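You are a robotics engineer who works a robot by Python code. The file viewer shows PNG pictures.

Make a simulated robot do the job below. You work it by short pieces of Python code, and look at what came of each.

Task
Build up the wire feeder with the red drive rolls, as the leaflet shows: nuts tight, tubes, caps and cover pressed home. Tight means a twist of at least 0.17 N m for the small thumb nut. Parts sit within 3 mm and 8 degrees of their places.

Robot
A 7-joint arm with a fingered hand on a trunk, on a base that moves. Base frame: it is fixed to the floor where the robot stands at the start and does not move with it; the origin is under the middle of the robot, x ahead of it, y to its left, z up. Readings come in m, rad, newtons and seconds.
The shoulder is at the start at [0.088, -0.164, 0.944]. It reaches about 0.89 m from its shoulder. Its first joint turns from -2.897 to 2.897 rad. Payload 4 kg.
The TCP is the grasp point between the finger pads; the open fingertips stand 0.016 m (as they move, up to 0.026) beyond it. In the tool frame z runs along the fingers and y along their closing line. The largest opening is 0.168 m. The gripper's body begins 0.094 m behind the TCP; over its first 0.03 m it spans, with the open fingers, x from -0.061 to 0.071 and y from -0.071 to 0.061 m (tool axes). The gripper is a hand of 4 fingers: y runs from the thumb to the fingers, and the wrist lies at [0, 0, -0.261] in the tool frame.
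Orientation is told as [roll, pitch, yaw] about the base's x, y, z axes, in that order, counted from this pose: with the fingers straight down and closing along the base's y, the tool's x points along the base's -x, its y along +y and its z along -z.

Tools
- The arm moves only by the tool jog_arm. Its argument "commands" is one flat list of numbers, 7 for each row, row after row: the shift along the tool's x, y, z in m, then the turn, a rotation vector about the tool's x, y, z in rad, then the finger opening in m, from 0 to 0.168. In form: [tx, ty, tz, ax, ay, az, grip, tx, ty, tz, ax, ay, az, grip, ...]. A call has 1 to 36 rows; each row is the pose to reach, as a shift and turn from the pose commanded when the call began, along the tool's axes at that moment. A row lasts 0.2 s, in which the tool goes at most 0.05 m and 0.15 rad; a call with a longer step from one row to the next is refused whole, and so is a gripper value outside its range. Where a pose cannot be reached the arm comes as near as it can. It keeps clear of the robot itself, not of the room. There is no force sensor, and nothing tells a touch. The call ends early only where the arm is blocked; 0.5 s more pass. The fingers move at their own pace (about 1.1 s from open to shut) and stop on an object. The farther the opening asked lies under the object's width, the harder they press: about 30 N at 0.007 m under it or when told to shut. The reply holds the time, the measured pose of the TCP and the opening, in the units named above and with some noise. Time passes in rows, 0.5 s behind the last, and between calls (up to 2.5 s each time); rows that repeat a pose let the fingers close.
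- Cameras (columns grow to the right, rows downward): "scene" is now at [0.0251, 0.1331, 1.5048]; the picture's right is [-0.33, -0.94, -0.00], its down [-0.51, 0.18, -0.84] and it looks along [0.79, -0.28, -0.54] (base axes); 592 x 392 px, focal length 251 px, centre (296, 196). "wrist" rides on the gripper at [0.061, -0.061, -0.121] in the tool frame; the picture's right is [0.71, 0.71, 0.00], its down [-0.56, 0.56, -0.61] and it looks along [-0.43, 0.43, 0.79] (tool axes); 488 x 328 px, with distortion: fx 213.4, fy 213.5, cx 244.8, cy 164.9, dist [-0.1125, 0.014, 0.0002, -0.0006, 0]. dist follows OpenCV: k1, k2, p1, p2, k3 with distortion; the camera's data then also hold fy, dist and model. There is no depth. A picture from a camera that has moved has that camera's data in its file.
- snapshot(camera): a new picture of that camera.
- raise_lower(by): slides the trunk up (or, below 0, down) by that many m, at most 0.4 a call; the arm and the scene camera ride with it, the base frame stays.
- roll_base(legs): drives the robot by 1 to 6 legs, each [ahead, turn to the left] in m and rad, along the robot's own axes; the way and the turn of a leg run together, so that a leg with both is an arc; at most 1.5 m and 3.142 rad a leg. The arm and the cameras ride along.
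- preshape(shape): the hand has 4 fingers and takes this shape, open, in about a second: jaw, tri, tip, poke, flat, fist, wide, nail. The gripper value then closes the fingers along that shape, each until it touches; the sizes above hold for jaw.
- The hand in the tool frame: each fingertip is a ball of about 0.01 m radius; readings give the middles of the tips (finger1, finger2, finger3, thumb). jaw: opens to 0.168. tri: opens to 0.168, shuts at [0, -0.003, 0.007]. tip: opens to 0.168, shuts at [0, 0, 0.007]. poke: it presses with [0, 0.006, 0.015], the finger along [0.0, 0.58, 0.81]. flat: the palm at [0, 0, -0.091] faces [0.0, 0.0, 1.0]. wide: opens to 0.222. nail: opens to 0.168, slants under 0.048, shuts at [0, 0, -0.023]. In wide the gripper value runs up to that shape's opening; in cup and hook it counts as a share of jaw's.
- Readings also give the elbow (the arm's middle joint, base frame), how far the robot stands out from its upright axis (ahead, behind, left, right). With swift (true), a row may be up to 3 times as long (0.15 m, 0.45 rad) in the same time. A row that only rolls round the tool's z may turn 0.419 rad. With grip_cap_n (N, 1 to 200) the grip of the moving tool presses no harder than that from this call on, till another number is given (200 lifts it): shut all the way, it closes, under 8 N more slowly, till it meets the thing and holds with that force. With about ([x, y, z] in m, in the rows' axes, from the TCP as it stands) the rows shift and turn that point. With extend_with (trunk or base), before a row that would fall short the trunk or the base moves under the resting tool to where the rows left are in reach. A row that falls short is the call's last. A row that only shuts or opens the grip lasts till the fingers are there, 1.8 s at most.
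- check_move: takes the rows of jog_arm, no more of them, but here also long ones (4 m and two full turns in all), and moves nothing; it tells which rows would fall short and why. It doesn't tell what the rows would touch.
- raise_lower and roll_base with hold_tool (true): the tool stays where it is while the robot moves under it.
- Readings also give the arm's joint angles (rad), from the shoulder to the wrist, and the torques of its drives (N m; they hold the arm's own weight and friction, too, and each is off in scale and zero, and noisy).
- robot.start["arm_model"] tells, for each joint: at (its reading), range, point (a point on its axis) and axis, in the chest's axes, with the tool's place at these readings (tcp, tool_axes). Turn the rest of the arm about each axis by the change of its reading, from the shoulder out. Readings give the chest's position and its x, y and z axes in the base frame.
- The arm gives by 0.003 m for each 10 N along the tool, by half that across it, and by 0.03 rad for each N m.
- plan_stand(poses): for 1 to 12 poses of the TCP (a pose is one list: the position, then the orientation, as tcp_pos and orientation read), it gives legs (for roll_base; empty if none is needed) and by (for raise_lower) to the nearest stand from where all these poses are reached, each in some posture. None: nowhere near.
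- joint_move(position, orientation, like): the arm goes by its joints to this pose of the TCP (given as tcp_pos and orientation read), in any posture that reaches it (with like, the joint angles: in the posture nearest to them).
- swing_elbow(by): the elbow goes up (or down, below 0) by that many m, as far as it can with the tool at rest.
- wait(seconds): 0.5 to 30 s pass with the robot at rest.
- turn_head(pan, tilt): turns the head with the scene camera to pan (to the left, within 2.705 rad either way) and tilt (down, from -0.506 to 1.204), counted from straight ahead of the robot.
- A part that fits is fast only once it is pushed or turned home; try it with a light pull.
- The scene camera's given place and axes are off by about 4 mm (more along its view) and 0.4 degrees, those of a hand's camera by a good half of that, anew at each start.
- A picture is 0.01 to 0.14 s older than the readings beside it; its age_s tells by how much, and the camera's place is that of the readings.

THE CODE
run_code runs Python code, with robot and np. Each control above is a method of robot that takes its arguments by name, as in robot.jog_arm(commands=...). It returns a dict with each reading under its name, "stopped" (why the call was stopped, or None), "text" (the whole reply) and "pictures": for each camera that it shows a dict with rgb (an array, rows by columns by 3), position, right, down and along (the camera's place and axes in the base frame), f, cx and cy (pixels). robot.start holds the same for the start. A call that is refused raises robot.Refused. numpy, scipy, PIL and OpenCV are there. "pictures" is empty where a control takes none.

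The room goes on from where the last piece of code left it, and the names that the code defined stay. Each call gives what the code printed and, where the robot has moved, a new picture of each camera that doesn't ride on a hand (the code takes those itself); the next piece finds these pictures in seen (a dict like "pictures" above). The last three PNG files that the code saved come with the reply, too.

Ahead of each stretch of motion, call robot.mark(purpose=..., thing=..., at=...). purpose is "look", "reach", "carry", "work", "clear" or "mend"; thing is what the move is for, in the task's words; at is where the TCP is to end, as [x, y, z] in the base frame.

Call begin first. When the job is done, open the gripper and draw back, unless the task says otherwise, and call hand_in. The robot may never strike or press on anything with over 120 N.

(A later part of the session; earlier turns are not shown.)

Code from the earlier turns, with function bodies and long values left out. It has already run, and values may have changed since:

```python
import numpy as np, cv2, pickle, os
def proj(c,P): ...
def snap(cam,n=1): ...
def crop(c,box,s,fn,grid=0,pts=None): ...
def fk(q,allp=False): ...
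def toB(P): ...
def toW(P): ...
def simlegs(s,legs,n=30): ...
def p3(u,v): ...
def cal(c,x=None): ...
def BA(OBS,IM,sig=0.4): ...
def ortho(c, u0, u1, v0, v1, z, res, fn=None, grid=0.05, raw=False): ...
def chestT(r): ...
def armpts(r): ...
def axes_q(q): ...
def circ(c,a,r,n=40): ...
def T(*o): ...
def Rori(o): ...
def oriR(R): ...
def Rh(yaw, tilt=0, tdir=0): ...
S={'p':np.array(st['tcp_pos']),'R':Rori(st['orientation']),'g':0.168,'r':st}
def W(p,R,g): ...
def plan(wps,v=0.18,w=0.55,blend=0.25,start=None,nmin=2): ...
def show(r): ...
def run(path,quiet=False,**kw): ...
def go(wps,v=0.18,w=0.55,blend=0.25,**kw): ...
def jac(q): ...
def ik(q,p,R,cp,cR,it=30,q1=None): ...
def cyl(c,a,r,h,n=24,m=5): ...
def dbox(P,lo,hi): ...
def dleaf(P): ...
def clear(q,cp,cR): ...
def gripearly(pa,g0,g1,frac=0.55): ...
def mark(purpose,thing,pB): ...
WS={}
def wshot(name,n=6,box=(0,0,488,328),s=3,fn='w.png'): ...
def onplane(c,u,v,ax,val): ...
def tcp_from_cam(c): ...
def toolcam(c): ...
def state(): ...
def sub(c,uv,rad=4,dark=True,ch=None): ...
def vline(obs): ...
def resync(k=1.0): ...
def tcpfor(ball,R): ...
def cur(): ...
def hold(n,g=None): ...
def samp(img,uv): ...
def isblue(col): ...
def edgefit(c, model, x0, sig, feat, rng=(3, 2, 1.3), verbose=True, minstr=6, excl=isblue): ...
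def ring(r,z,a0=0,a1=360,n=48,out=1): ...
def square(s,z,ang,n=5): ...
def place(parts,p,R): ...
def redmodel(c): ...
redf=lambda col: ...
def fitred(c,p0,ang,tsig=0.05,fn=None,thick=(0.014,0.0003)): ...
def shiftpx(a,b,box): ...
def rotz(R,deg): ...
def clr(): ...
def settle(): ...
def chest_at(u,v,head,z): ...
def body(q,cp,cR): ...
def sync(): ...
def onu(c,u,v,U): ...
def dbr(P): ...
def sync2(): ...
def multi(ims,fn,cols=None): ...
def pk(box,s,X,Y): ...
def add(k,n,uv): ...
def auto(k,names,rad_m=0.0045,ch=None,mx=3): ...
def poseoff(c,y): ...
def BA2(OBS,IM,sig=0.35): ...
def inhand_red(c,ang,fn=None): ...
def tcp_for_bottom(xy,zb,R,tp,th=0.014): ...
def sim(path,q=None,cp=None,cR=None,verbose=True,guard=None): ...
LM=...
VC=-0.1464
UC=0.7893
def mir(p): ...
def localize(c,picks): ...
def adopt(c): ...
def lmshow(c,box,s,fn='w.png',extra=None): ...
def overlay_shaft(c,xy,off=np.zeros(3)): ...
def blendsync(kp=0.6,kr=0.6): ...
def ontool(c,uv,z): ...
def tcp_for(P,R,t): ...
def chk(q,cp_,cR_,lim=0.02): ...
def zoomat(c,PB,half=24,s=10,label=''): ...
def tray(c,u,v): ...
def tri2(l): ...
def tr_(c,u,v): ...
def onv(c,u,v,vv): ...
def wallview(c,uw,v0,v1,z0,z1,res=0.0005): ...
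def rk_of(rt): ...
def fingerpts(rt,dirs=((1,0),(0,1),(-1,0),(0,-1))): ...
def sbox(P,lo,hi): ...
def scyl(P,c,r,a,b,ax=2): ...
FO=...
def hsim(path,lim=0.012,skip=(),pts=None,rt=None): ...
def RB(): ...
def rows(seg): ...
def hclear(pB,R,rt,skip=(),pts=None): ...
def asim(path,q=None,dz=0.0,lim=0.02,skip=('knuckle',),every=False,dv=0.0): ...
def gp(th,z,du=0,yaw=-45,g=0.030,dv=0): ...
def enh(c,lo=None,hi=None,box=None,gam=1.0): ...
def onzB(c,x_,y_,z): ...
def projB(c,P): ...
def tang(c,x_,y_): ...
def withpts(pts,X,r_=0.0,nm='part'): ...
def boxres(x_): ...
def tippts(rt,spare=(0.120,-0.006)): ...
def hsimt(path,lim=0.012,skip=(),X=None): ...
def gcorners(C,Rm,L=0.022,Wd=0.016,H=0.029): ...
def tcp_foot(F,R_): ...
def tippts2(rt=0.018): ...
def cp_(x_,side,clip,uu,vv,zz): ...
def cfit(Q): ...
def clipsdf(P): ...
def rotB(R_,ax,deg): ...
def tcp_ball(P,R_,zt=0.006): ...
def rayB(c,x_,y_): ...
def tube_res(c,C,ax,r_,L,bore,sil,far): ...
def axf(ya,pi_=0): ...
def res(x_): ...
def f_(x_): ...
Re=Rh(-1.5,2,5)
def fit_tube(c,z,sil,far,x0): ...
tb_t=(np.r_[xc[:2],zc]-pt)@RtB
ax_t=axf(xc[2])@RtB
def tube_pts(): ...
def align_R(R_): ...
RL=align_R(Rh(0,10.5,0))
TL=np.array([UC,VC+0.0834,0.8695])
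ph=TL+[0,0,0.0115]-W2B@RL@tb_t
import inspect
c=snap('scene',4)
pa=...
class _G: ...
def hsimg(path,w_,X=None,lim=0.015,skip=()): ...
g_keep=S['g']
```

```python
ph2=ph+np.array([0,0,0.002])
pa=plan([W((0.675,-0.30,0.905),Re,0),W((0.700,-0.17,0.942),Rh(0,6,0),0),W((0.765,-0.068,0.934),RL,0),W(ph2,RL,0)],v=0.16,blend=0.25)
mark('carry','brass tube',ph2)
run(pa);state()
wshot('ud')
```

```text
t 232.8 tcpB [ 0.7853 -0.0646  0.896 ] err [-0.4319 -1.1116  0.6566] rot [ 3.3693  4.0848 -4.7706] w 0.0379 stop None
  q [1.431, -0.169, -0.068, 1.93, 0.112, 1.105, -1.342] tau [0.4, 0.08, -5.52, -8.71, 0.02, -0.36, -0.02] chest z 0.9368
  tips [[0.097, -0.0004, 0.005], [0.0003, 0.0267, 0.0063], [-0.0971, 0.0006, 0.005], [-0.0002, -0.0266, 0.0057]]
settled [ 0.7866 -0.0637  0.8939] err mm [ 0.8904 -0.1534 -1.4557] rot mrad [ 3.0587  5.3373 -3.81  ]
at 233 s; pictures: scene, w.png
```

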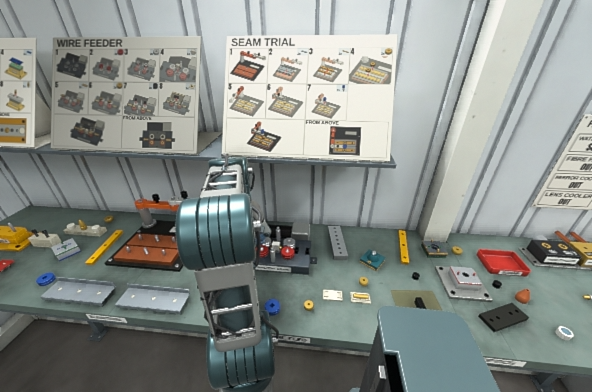

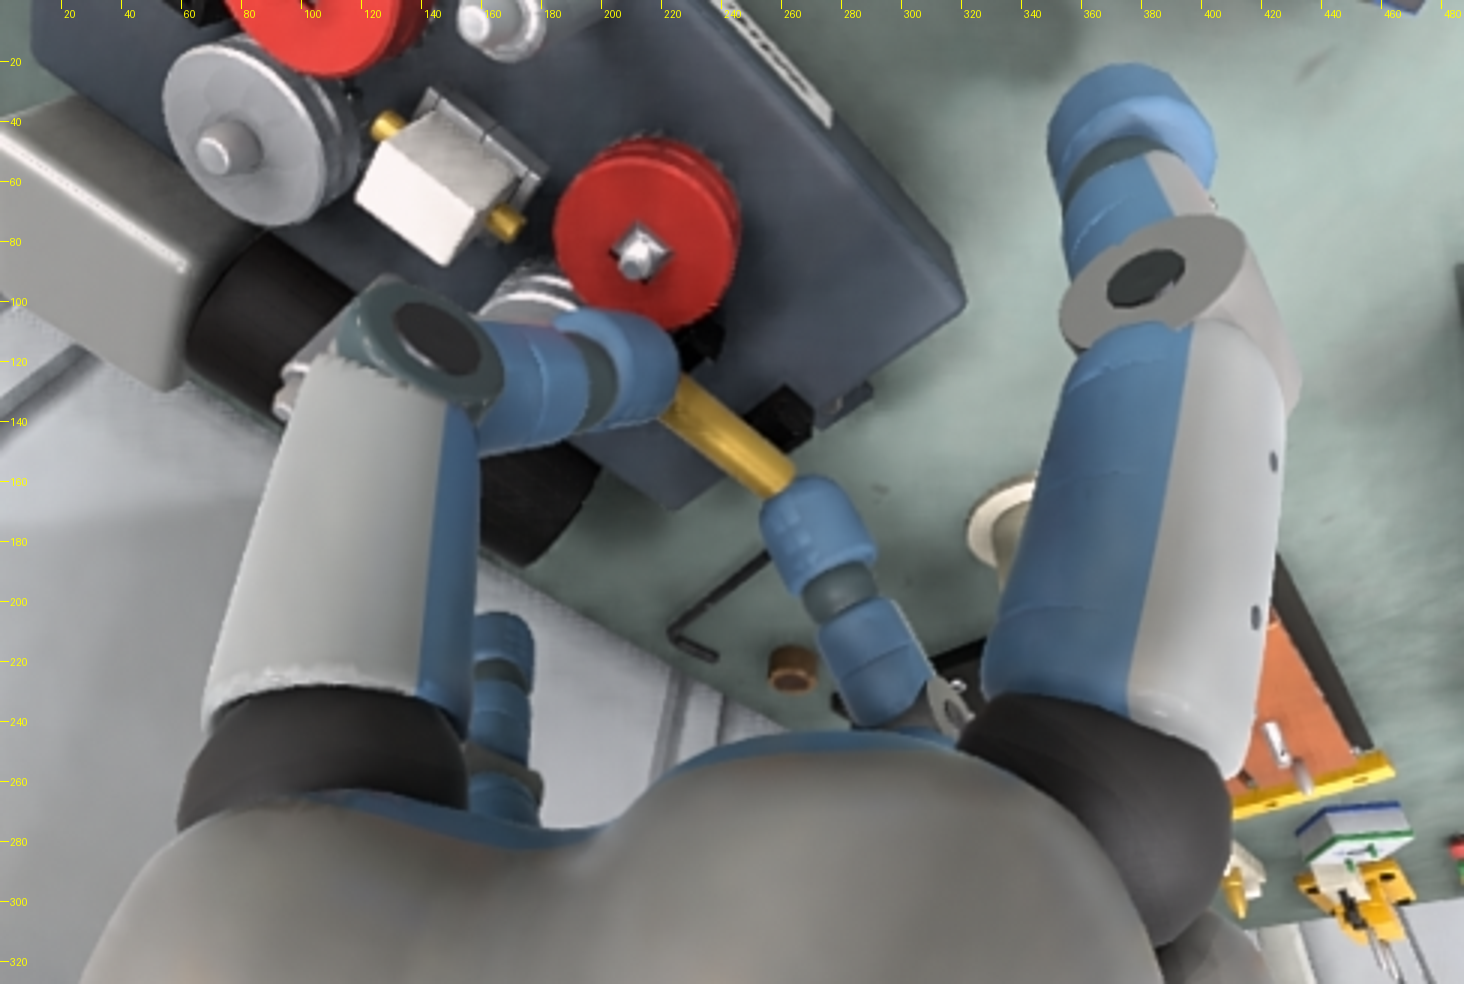

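```python
c=snap('wrist',16);c['r']=S['r'];WS['ud']=c
def boxedges(lo,hi,n=8):
    lo=np.array(lo);hi=np.array(hi);out=[]
    for ax in range(3):
        o=[i for i in range(3) if i!=ax]
        for a in(lo,hi):
            for b in(lo,hi):
                for t in np.linspace(0,1,n):
                    p_=np.zeros(3);p_[ax]=lo[ax]+(hi[ax]-lo[ax])*t;p_[o[0]]=a[o[0]];p_[o[1]]=b[o[1]];out.append(p_)
    return np.array(out)
def pocketpts(s1):
    return np.vstack([boxedges((UC-.0089,VC+s1*(0.0834+cl*0.0232),0.856),(UC+.0089,VC+s1*(0.0834+cl*0.0113),0.8694),2) for cl in (1,-1)])
e=enh(c,0,160,gam=0.7)
im1=crop(e,(190,60,300,180),9,None,10)
im2=crop(e,(190,60,300,180),9,None,10,proj(cal(c),toW(np.vstack([pocketpts(1),np.array(list(LM.values()))]))))
multi([im1,im2],'a.png')
lmshow(c,(40,0,340,190),5,'b.png')
print(toB(tcp_from_cam(c)[0]))
```

```text
[ 0.7866 -0.0637  0.8939]
at 233 s; pictures: a.png, b.png
```

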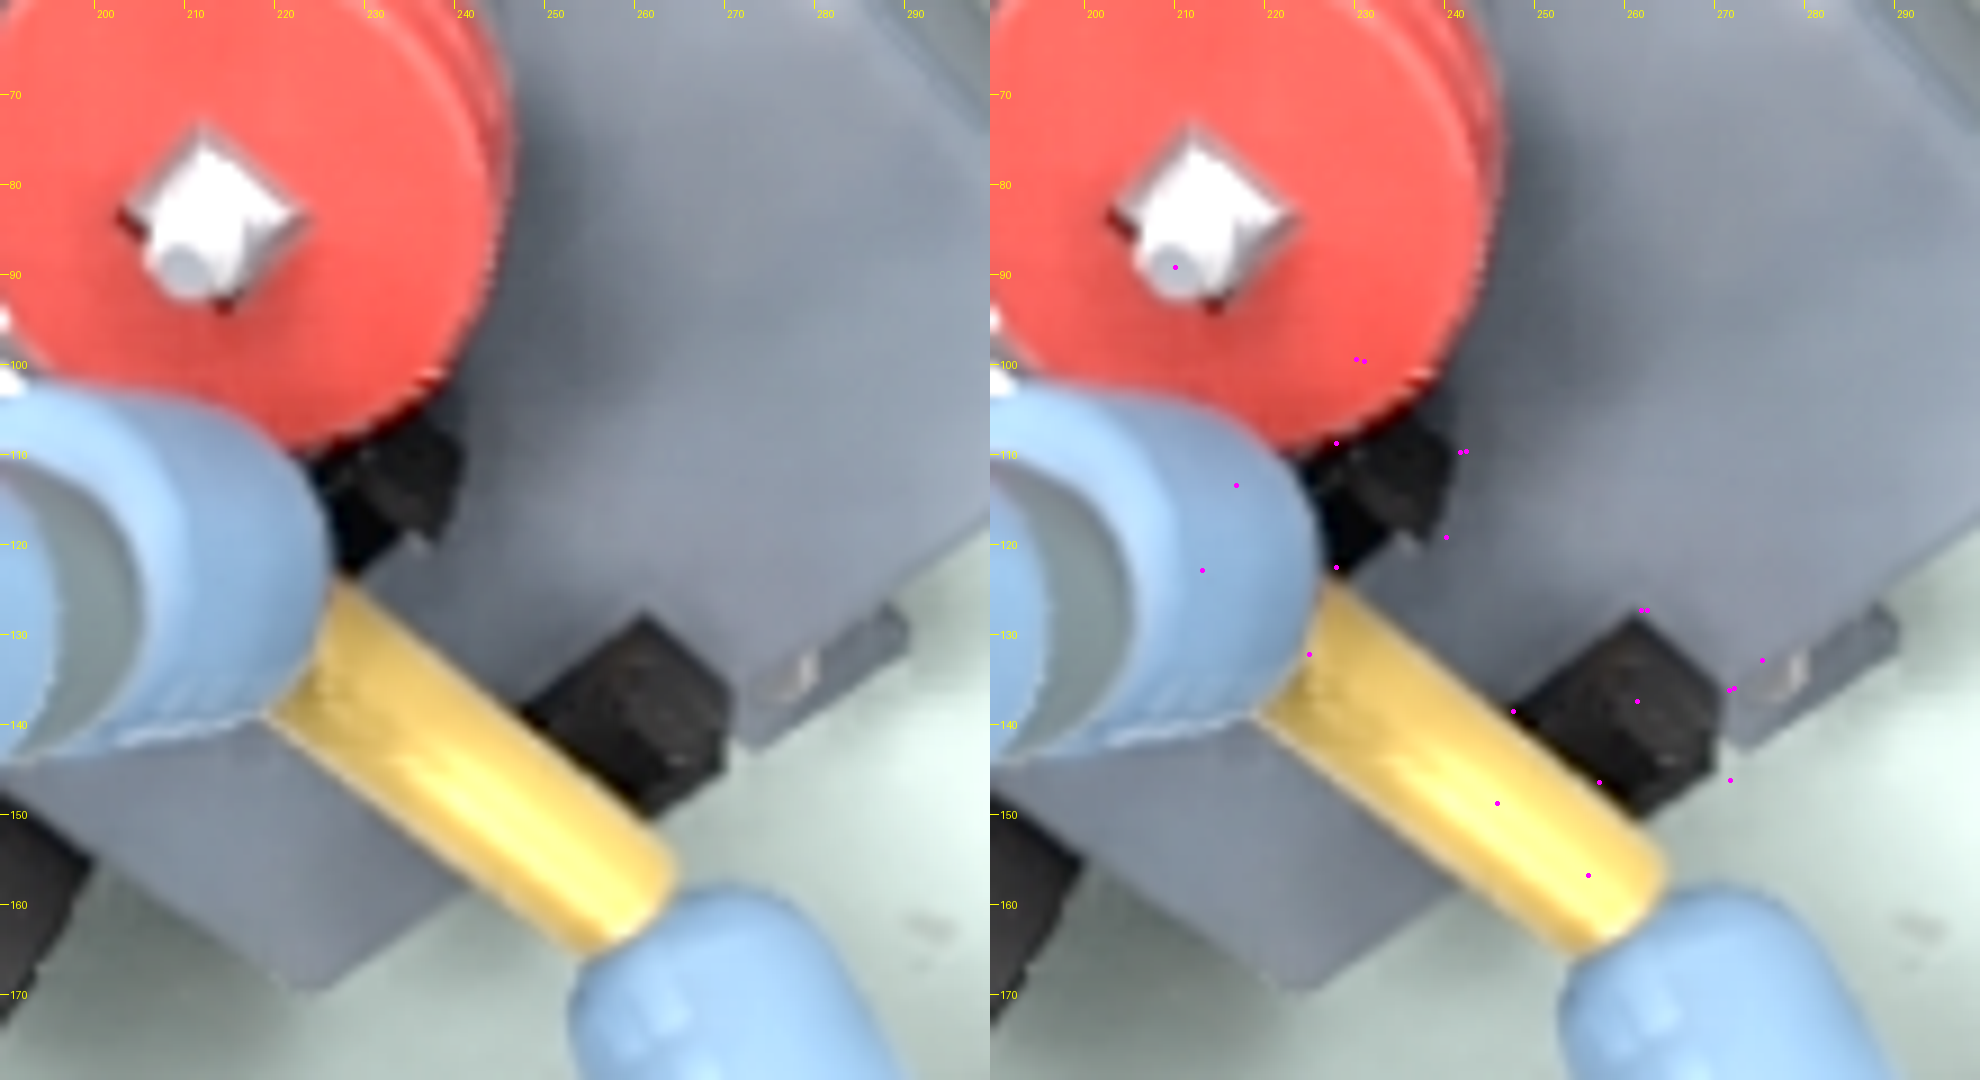

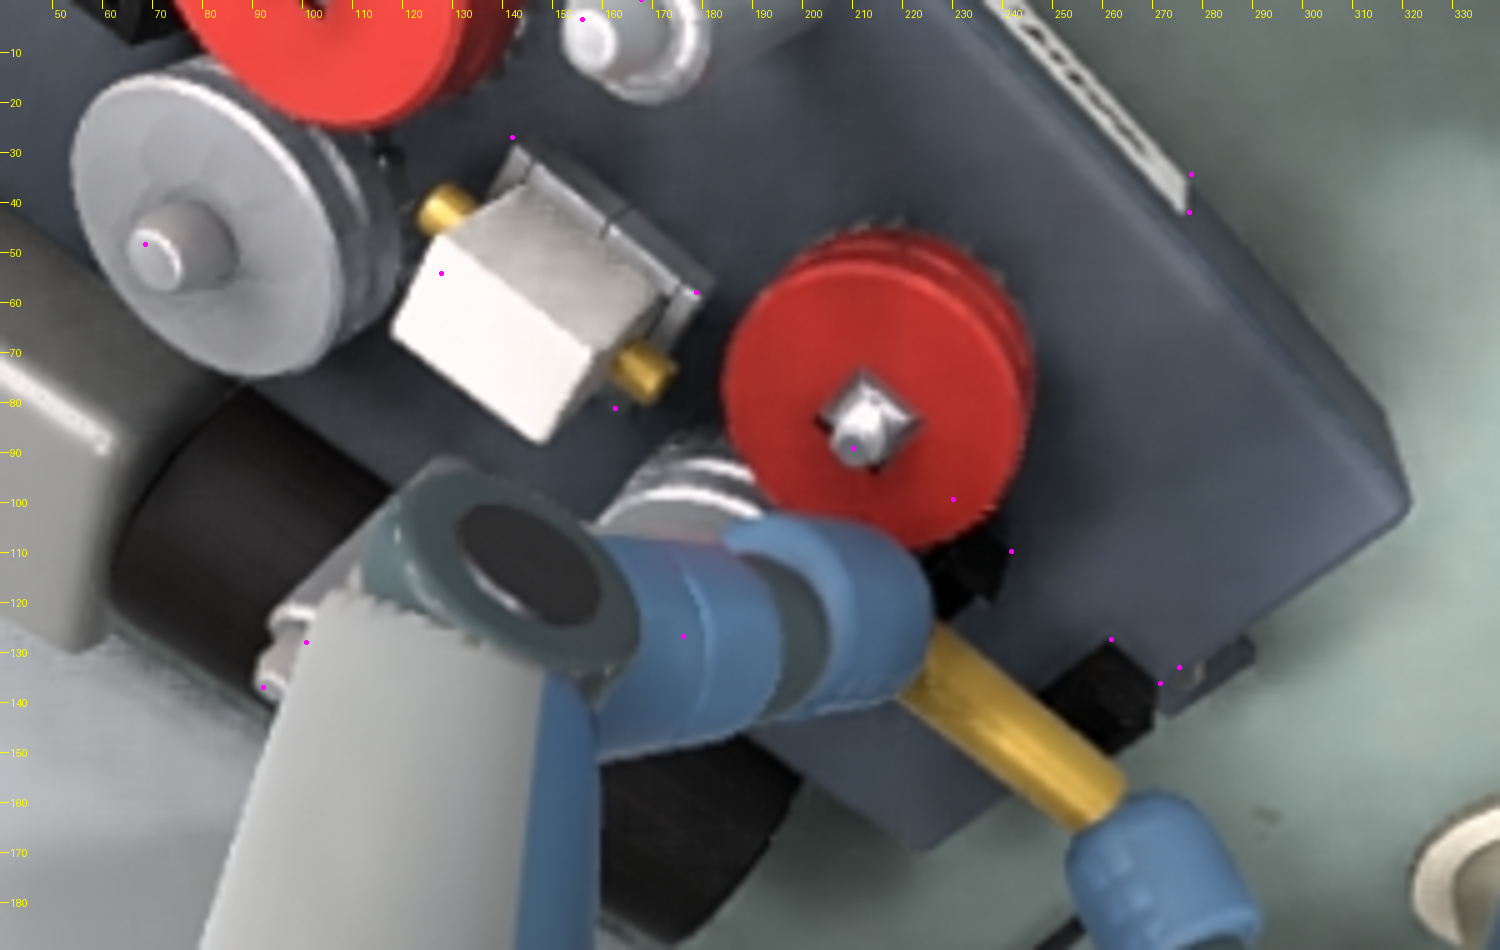

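```python
picks=dict(studL=(210.3,89.5),pinR=(70.7,51.1),postF=(156.9,8.3),labHi=(276.9,41.7),labLo=(277.3,35.7),skFR=(142.9,29.1),skFL=(178.9,58.5),ci2=(241.2,109.7),co1=(261.2,127.3),co2=(270.9,136.4),postR=(92.5,136.1))
cl_=localize(c,picks)
p_,R_=tcp_from_cam(cl_)
print('tcp',toB(p_),'cmd',cur(),'tube',toB(p_+R_@tb_t),'ax',toB(R_@ax_t),'target',TL)
e=enh(cl_,0,120,gam=0.6)
tp_=p_+tube_pts()@R_.T
im2=crop(e,(205,90,285,175),12,None,10,proj(cal(cl_),np.vstack([toW(pocketpts(1)),tp_])))
im1=crop(e,(205,90,285,175),12,None,10)
multi([im1,im2],'a.png')
```

```text
offset [-0.0371 -1.5025 -0.3548 -1.4889 -0.4027  1.4891] res px [-0.3  0.4 -0.1 -1.5  0.1 -1.8 -0.5  1.5 -0.5 -0.1 -0.1 -0.5  0.3  0.6  0.2  0.3  0.   0.   0.1 -0.2  1.4  0.7]
tcp [ 0.7853 -0.0641  0.8955] cmd [ 0.7857 -0.0635  0.8953] tube [ 0.7888 -0.0636  0.8831] ax [0.0042 1.     0.003 ] target [ 0.7893 -0.063   0.8695]
at 233 s; pictures: a.png
```

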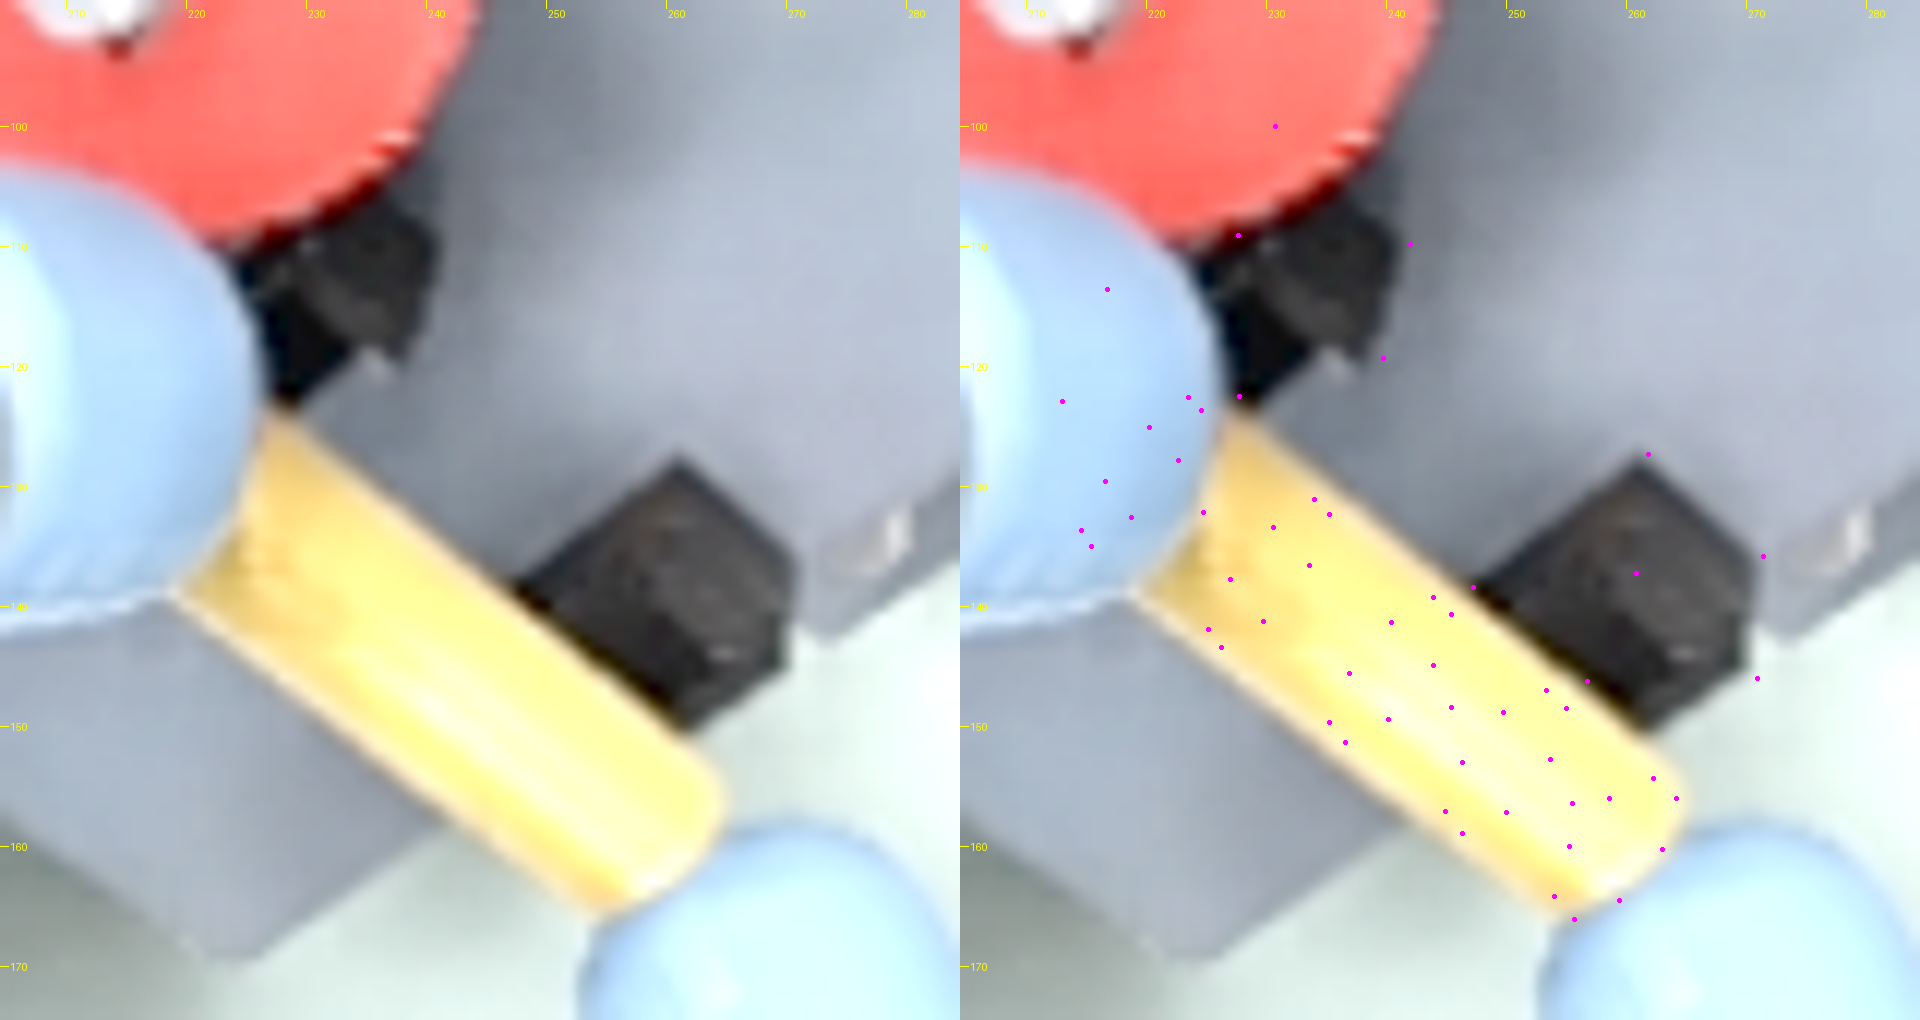

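```python
p1=cur()+np.array([0.0007,0.0004,-0.007])
mark('carry','brass tube',p1)
run([W(cur()+np.array([0.0005,0.0003,-0.004]),RL,0),W(p1,RL,0)]);state()
c=snap('wrist',16);c['r']=S['r'];WS['ue']=c
p_,R_=tcp_from_cam(c)
e=enh(c,0,120,gam=0.6)
tp_=p_+tube_pts()@R_.T
im2=crop(e,(205,90,285,175),12,None,10,proj(cal(c),np.vstack([toW(pocketpts(1)),tp_])))
im1=crop(e,(205,90,285,175),12,None,10)
multi([im1,im2],'a.png')
lmshow(c,(40,0,340,190),5,'b.png')
```

```text
t 233.5 tcpB [ 0.7873 -0.0629  0.8919] err [0.899  0.2534 3.5566] rot [ 0.308   0.1685 -4.3103] w 0.038 stop None
  q [1.431, -0.169, -0.063, 1.944, 0.108, 1.082, -1.34] tau [0.93, -0.02, -4.67, -6.39, 0.34, 0.6, 0.0] chest z 0.9368
  tips [[0.0981, -0.0001, 0.0049], [0.0003, 0.0267, 0.0063], [-0.0971, 0.0006, 0.005], [0.0001, -0.0272, 0.0042]]
settled [ 0.7874 -0.0629  0.8881] err mm [ 0.933   0.2524 -0.2868] rot mrad [ 1.4634 -0.2571 -2.6279]
at 234 s; pictures: scene, a.png, b.png
```

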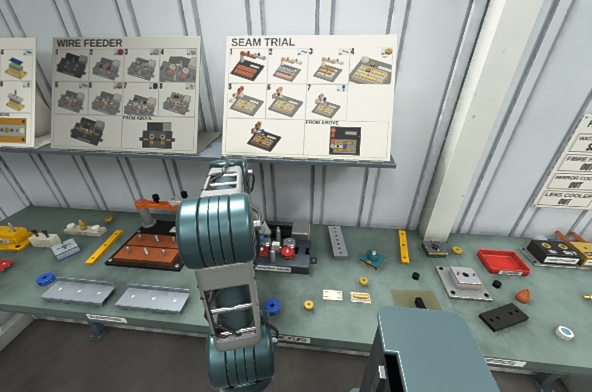

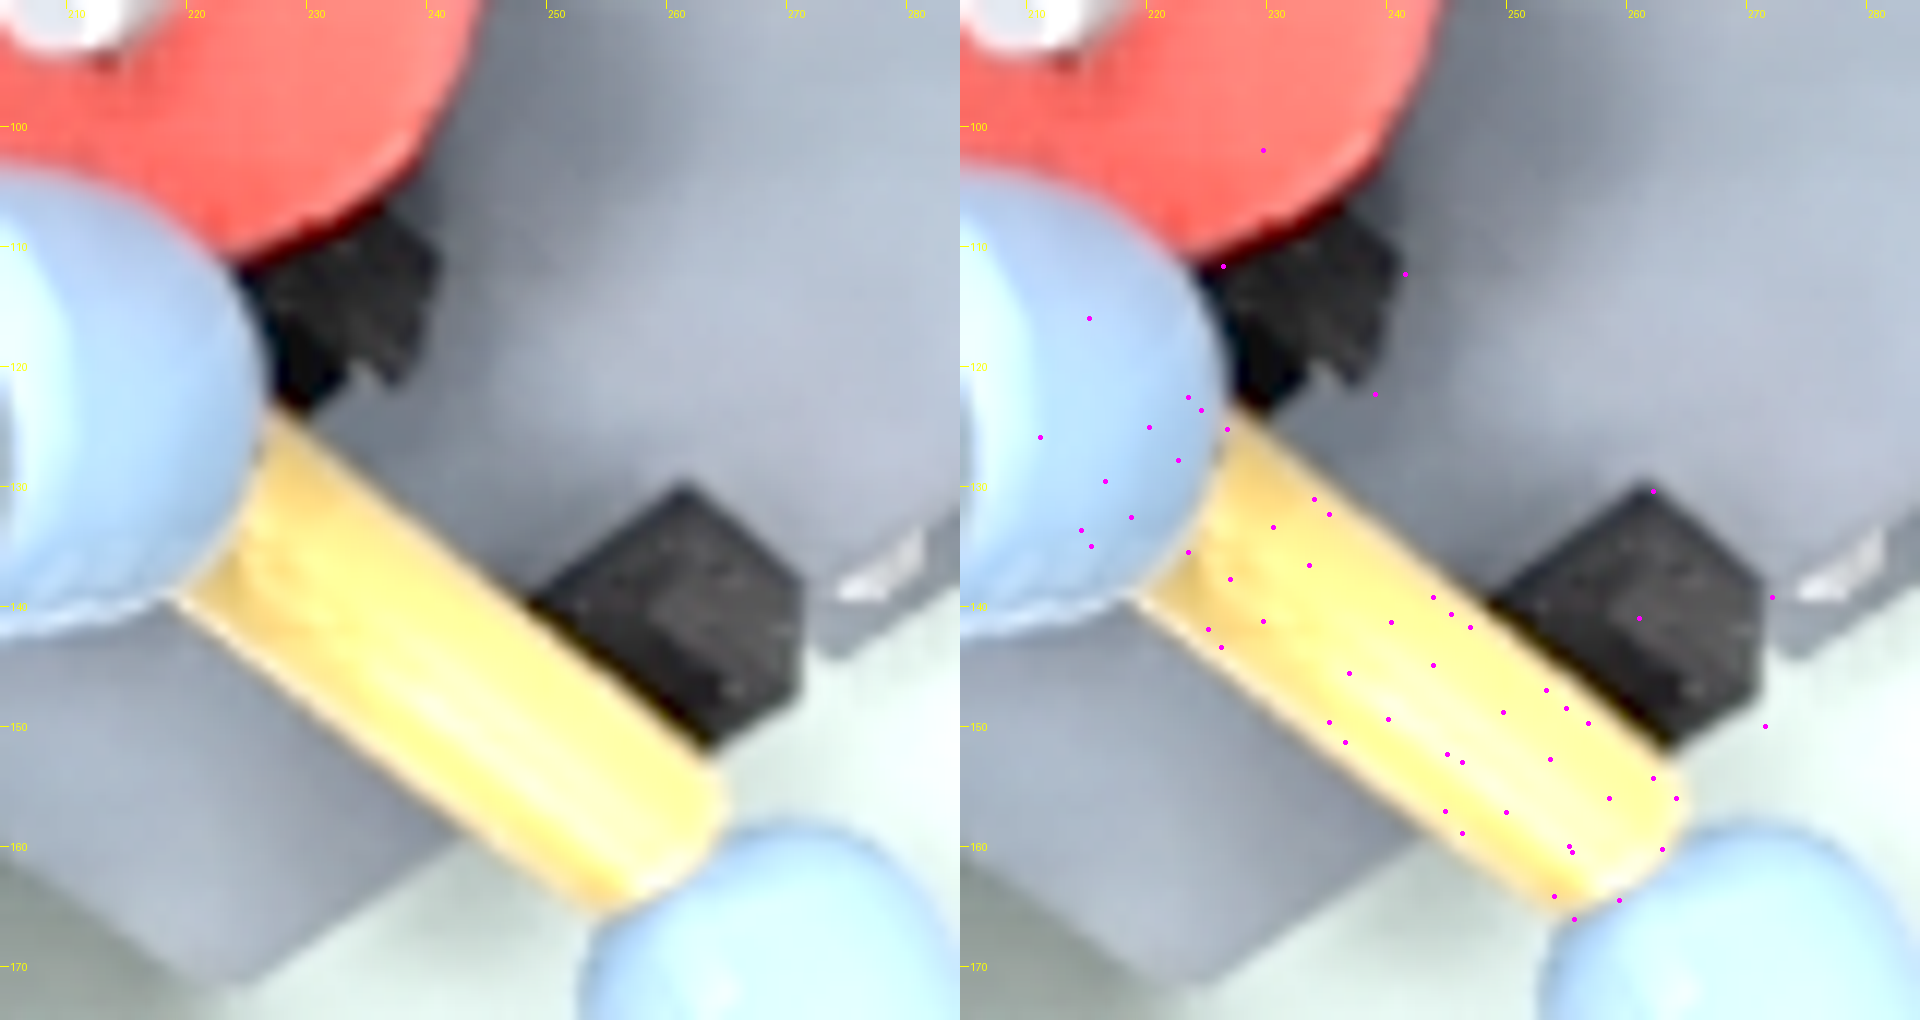

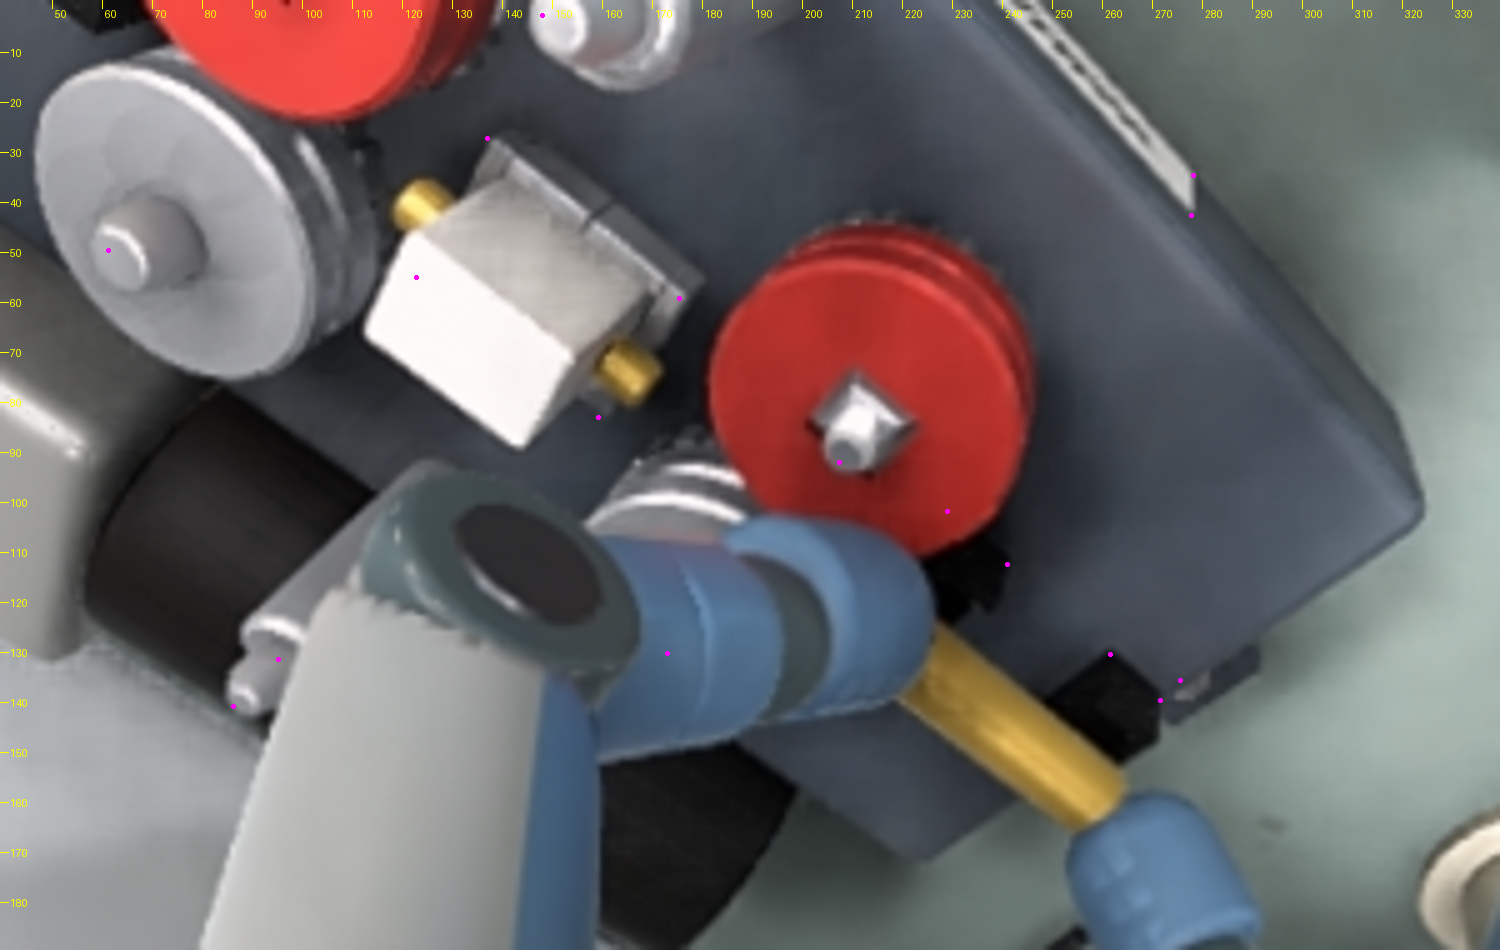

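```python
picks=dict(studL=(208.5,90.5),pinR=(63.5,50.7),postF=(151.5,4.5),labHi=(277.9,41.5),labLo=(278.3,35.1),skFR=(138.1,28.1),skFL=(176.7,58.7),ci2=(241.3,111.2),co1=(261.6,129.5),co2=(271.7,138.0),postR=(87.9,138.5))
cl_=localize(c,picks)
p_,R_=tcp_from_cam(cl_)
print('tcp',toB(p_),'cmd',cur(),'tube',toB(p_+R_@tb_t),'ax',toB(R_@ax_t),'target',TL)
for k in ('ci2','co1','co2'):
    print(k,onzB(cl_,*picks[k],0.856))
print('top corners',onzB(cl_,237.3,121.5,0.8694),onzB(cl_,271.3,147,0.8694))
print(hclear(toB(p_),R_,0,(),tippts(0.0267)))
```

```text
offset [ 3.2958 -0.0234  0.1317 -0.3914 -0.7763  1.9881] res px [ 0.   0.7  0.3 -1.3 -0.5 -0.9 -0.2  1.  -0.2 -0.5  0.6 -0.8 -0.1  0.3 -0.1  0.3  0.1 -0.2 -0.   0.3  0.6  1.2]
tcp [ 0.787  -0.0633  0.8902] cmd [ 0.7864 -0.0631  0.8883] tube [ 0.7905 -0.0627  0.8779] ax [0.0025 1.     0.0048] target [ 0.7893 -0.063   0.8695]
ci2 [ 0.7806 -0.0748  0.856 ]
co1 [ 0.781 -0.052  0.856]
co2 [ 0.7807 -0.0401  0.856 ]
top corners [ 0.7817 -0.0753  0.8694] [ 0.7795 -0.0413  0.8694]
{'motor': (0.0406, 'spare'), 'gearbox': (0.1004, 'f1d0.6'), 'deck': (0.0178, 'f1d0.0'), 'wall': (0.072, 'spare'), 'bench': (0.0499, 'spare'), 'postF': (0.0346, 'f1d1.0'), 'postR': (0.0532, 'f1d0.6'), 'rFL': (-0.0007, 'f1d0.0'), 'rFR': (0.0591, 'f1d0.6'), 'rRL': (0.001, 'f1d0.0'), 'rRR': (0.0626, 'f1d0.6'), 'torch': (0.0551, 'f0d1.0'), 'cube': (0.0199, 'spare'), 'guide': (0.0278, 'f1d0.4'), 'clips': (0.0048, 'f1d0.0'), 'nutA': (0.1889, 'spare'), 'nutB': (0.2894, 'f1d1.0'), 'blue': (0.1, 'spare'), 'tube2': (0.2751, 'f1d1.0'), 'teal': (0.2903, 'f1d1.0'), 'bar': (0.1861, 'f1d1.0')}
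at 234 s; pictures: none, as the robot has not moved
```

```python
p1=cur()+np.array([-0.0006,-0.0004,0.0010])
mark('carry','brass tube',p1)
run([W(p1,RL,0)])
c=snap('wrist',16);c['r']=S['r'];WS['uf']=c
e=enh(c,0,120,gam=0.6)
im1=crop(e,(205,90,285,175),12,None,10)
im2=crop(enh(WS['ue'],0,120,gam=0.6),(205,90,285,175),12,None,10)
multi([im1,im2],'a.png')
state()
```

```text
t 234.0 tcpB [ 0.7872 -0.0632  0.8919] err [1.363  0.3679 2.5566] rot [-0.7006 -0.8056 -0.4927] w 0.0384 stop None
  q [1.431, -0.171, -0.066, 1.948, 0.112, 1.079, -1.346] tau [1.15, 0.6, -5.19, -7.71, 0.36, 0.71, -0.01] chest z 0.9368
  tips [[0.0981, -0.0001, 0.0049], [0.0003, 0.0267, 0.0063], [-0.0971, 0.0006, 0.005], [0.0001, -0.0272, 0.0042]]
settled [ 0.7872 -0.0631  0.888 ] err mm [ 1.4119  0.4763 -1.3152] rot mrad [-0.2592 -2.3465  0.9205]
at 234 s; pictures: scene, a.png
```

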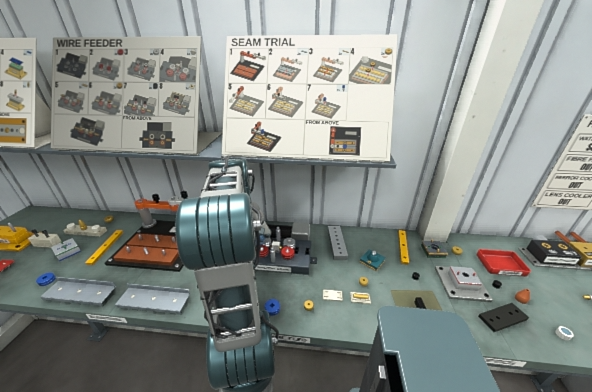

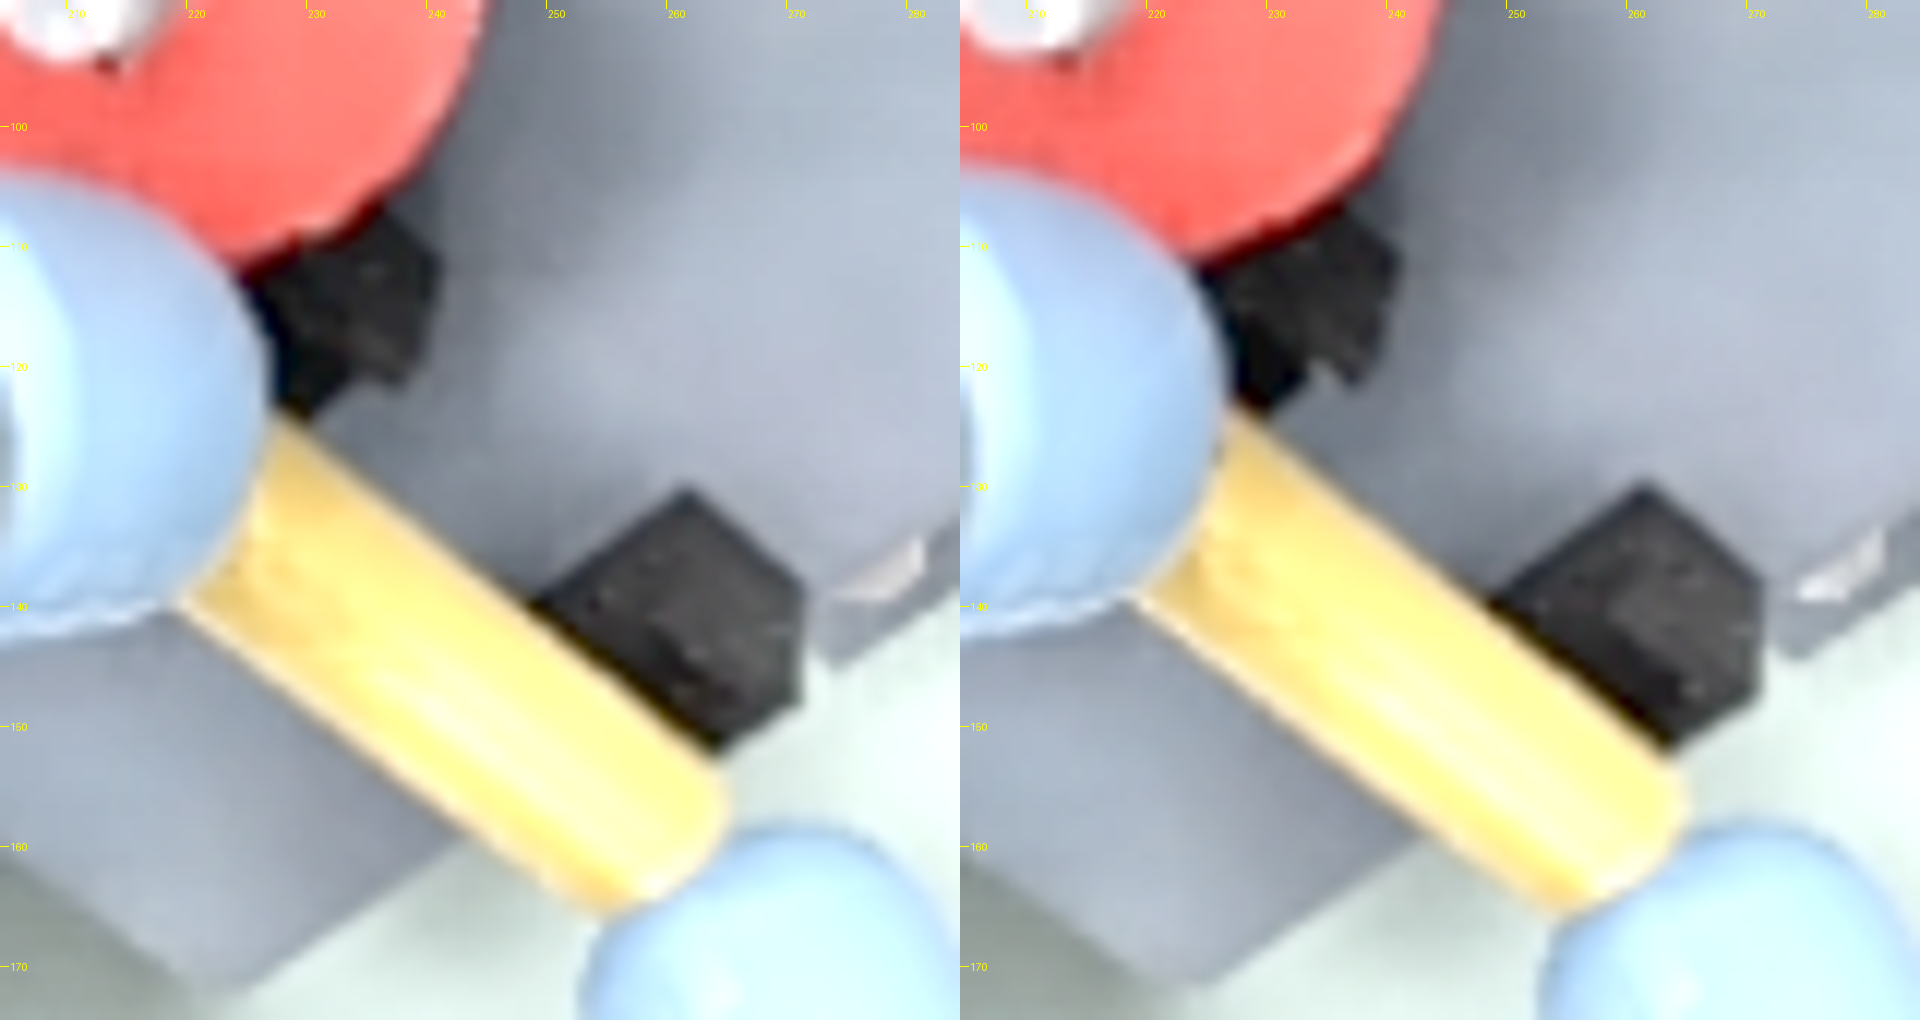

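```python
mark('clear','brass tube',cur())
run([W(cur(),RL,0.044)])
c=wshot('ug',12,(170,70,320,200),9)
```

```text
t 235.1 tcpB [ 0.7871 -0.0629  0.8914] err [1.3005 0.6779 2.0566] rot [ 1.2652 -0.8554 -0.1276] w 0.0438 stop None
  q [1.431, -0.171, -0.066, 1.95, 0.108, 1.077, -1.344] tau [0.84, 0.46, -4.71, -6.68, 0.48, 0.82, 0.07] chest z 0.9368
  tips [[0.0987, 0.0007, 0.004], [-0.0004, 0.031, 0.007], [-0.0992, -0.0007, 0.004], [0.0001, -0.0272, 0.0042]]
at 235 s; pictures: scene, w.png
```

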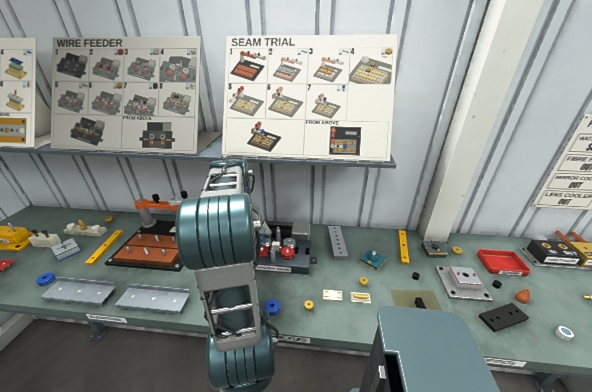

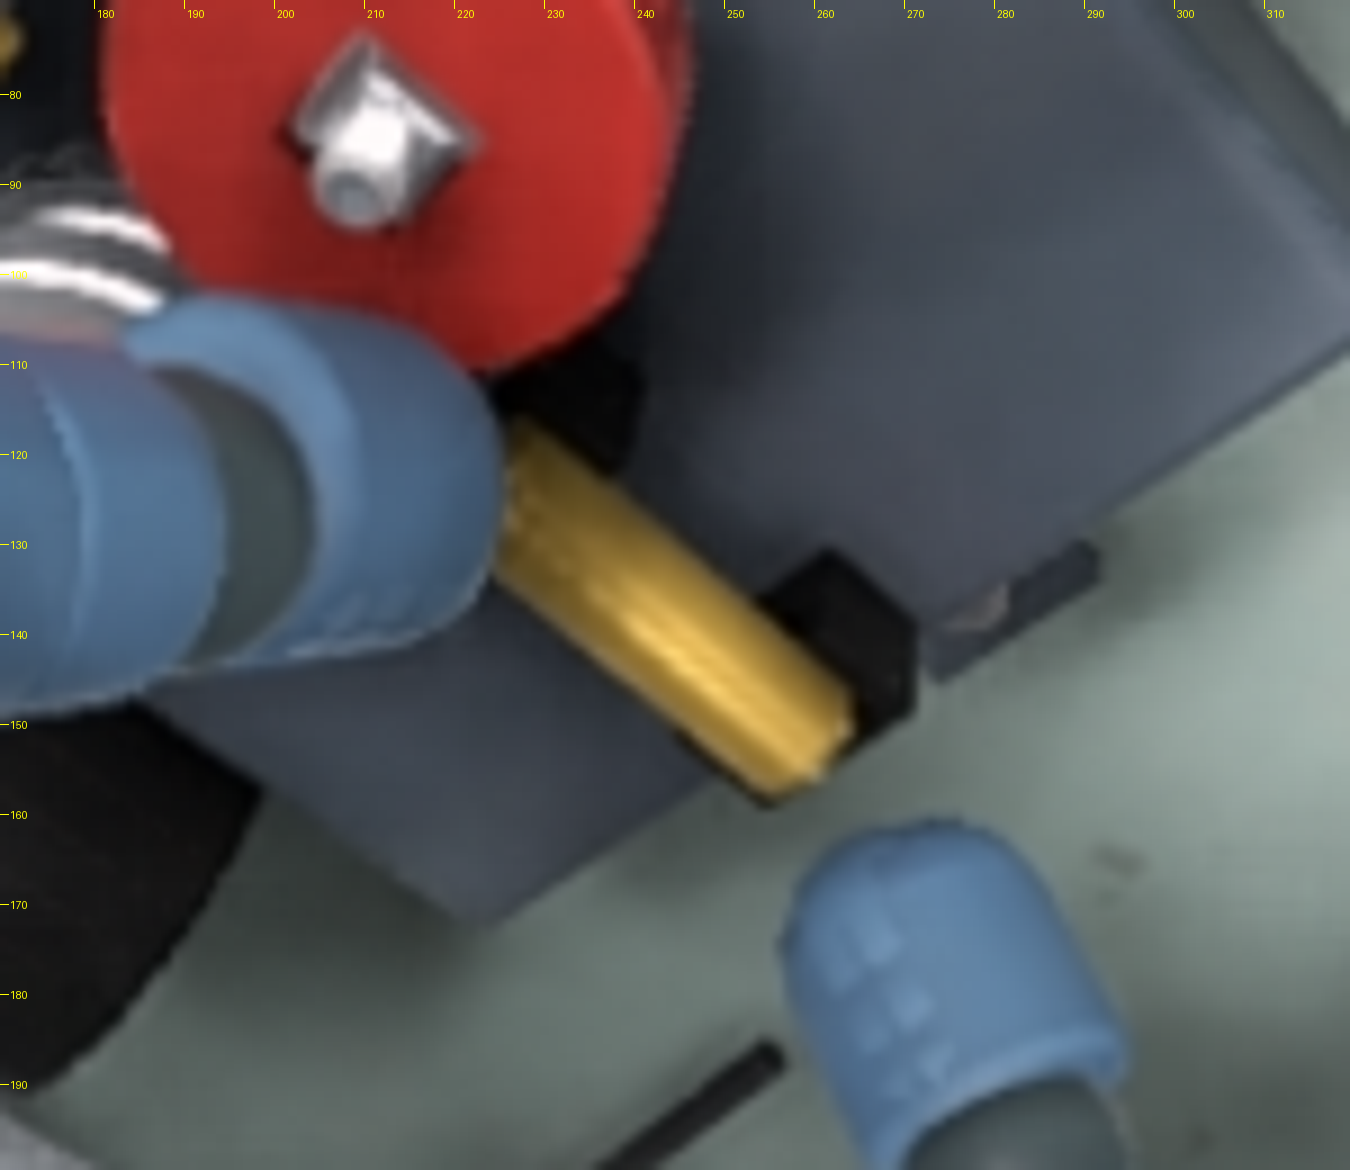

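```python
pp=np.array([0.7868,-0.0634,0.900])
mark('reach','brass tube',pp)
run([W(cur()+[0.0004,0.0005,0.006],RL,0.044),W(pp,RL,0.044),W(pp,RL,0.0)])
c=wshot('uh',12,(170,70,320,200),9);state()
```

```text
t 238.0 tcpB [ 0.7863 -0.0631  0.8998] err [-0.5123  0.348  -0.2   ] rot [ 2.2738  0.116  -2.9462] w 0.0 stop None
  q [1.431, -0.168, -0.072, 1.92, 0.113, 1.114, -1.349] tau [-0.1, -0.03, -5.23, -8.94, 0.12, -0.3, -0.04] chest z 0.9368
  tips [[0.1212, 0.0006, -0.0097], [-0.0008, 0.0065, 0.0075], [-0.1215, 0.0001, -0.0103], [0.0002, -0.008, 0.0071]]
settled [ 0.7864 -0.0649  0.8988] err mm [-0.4265 -1.5454 -1.1734] rot mrad [ 2.9412 -0.0438 -2.9858]
at 238 s; pictures: scene, w.png
```

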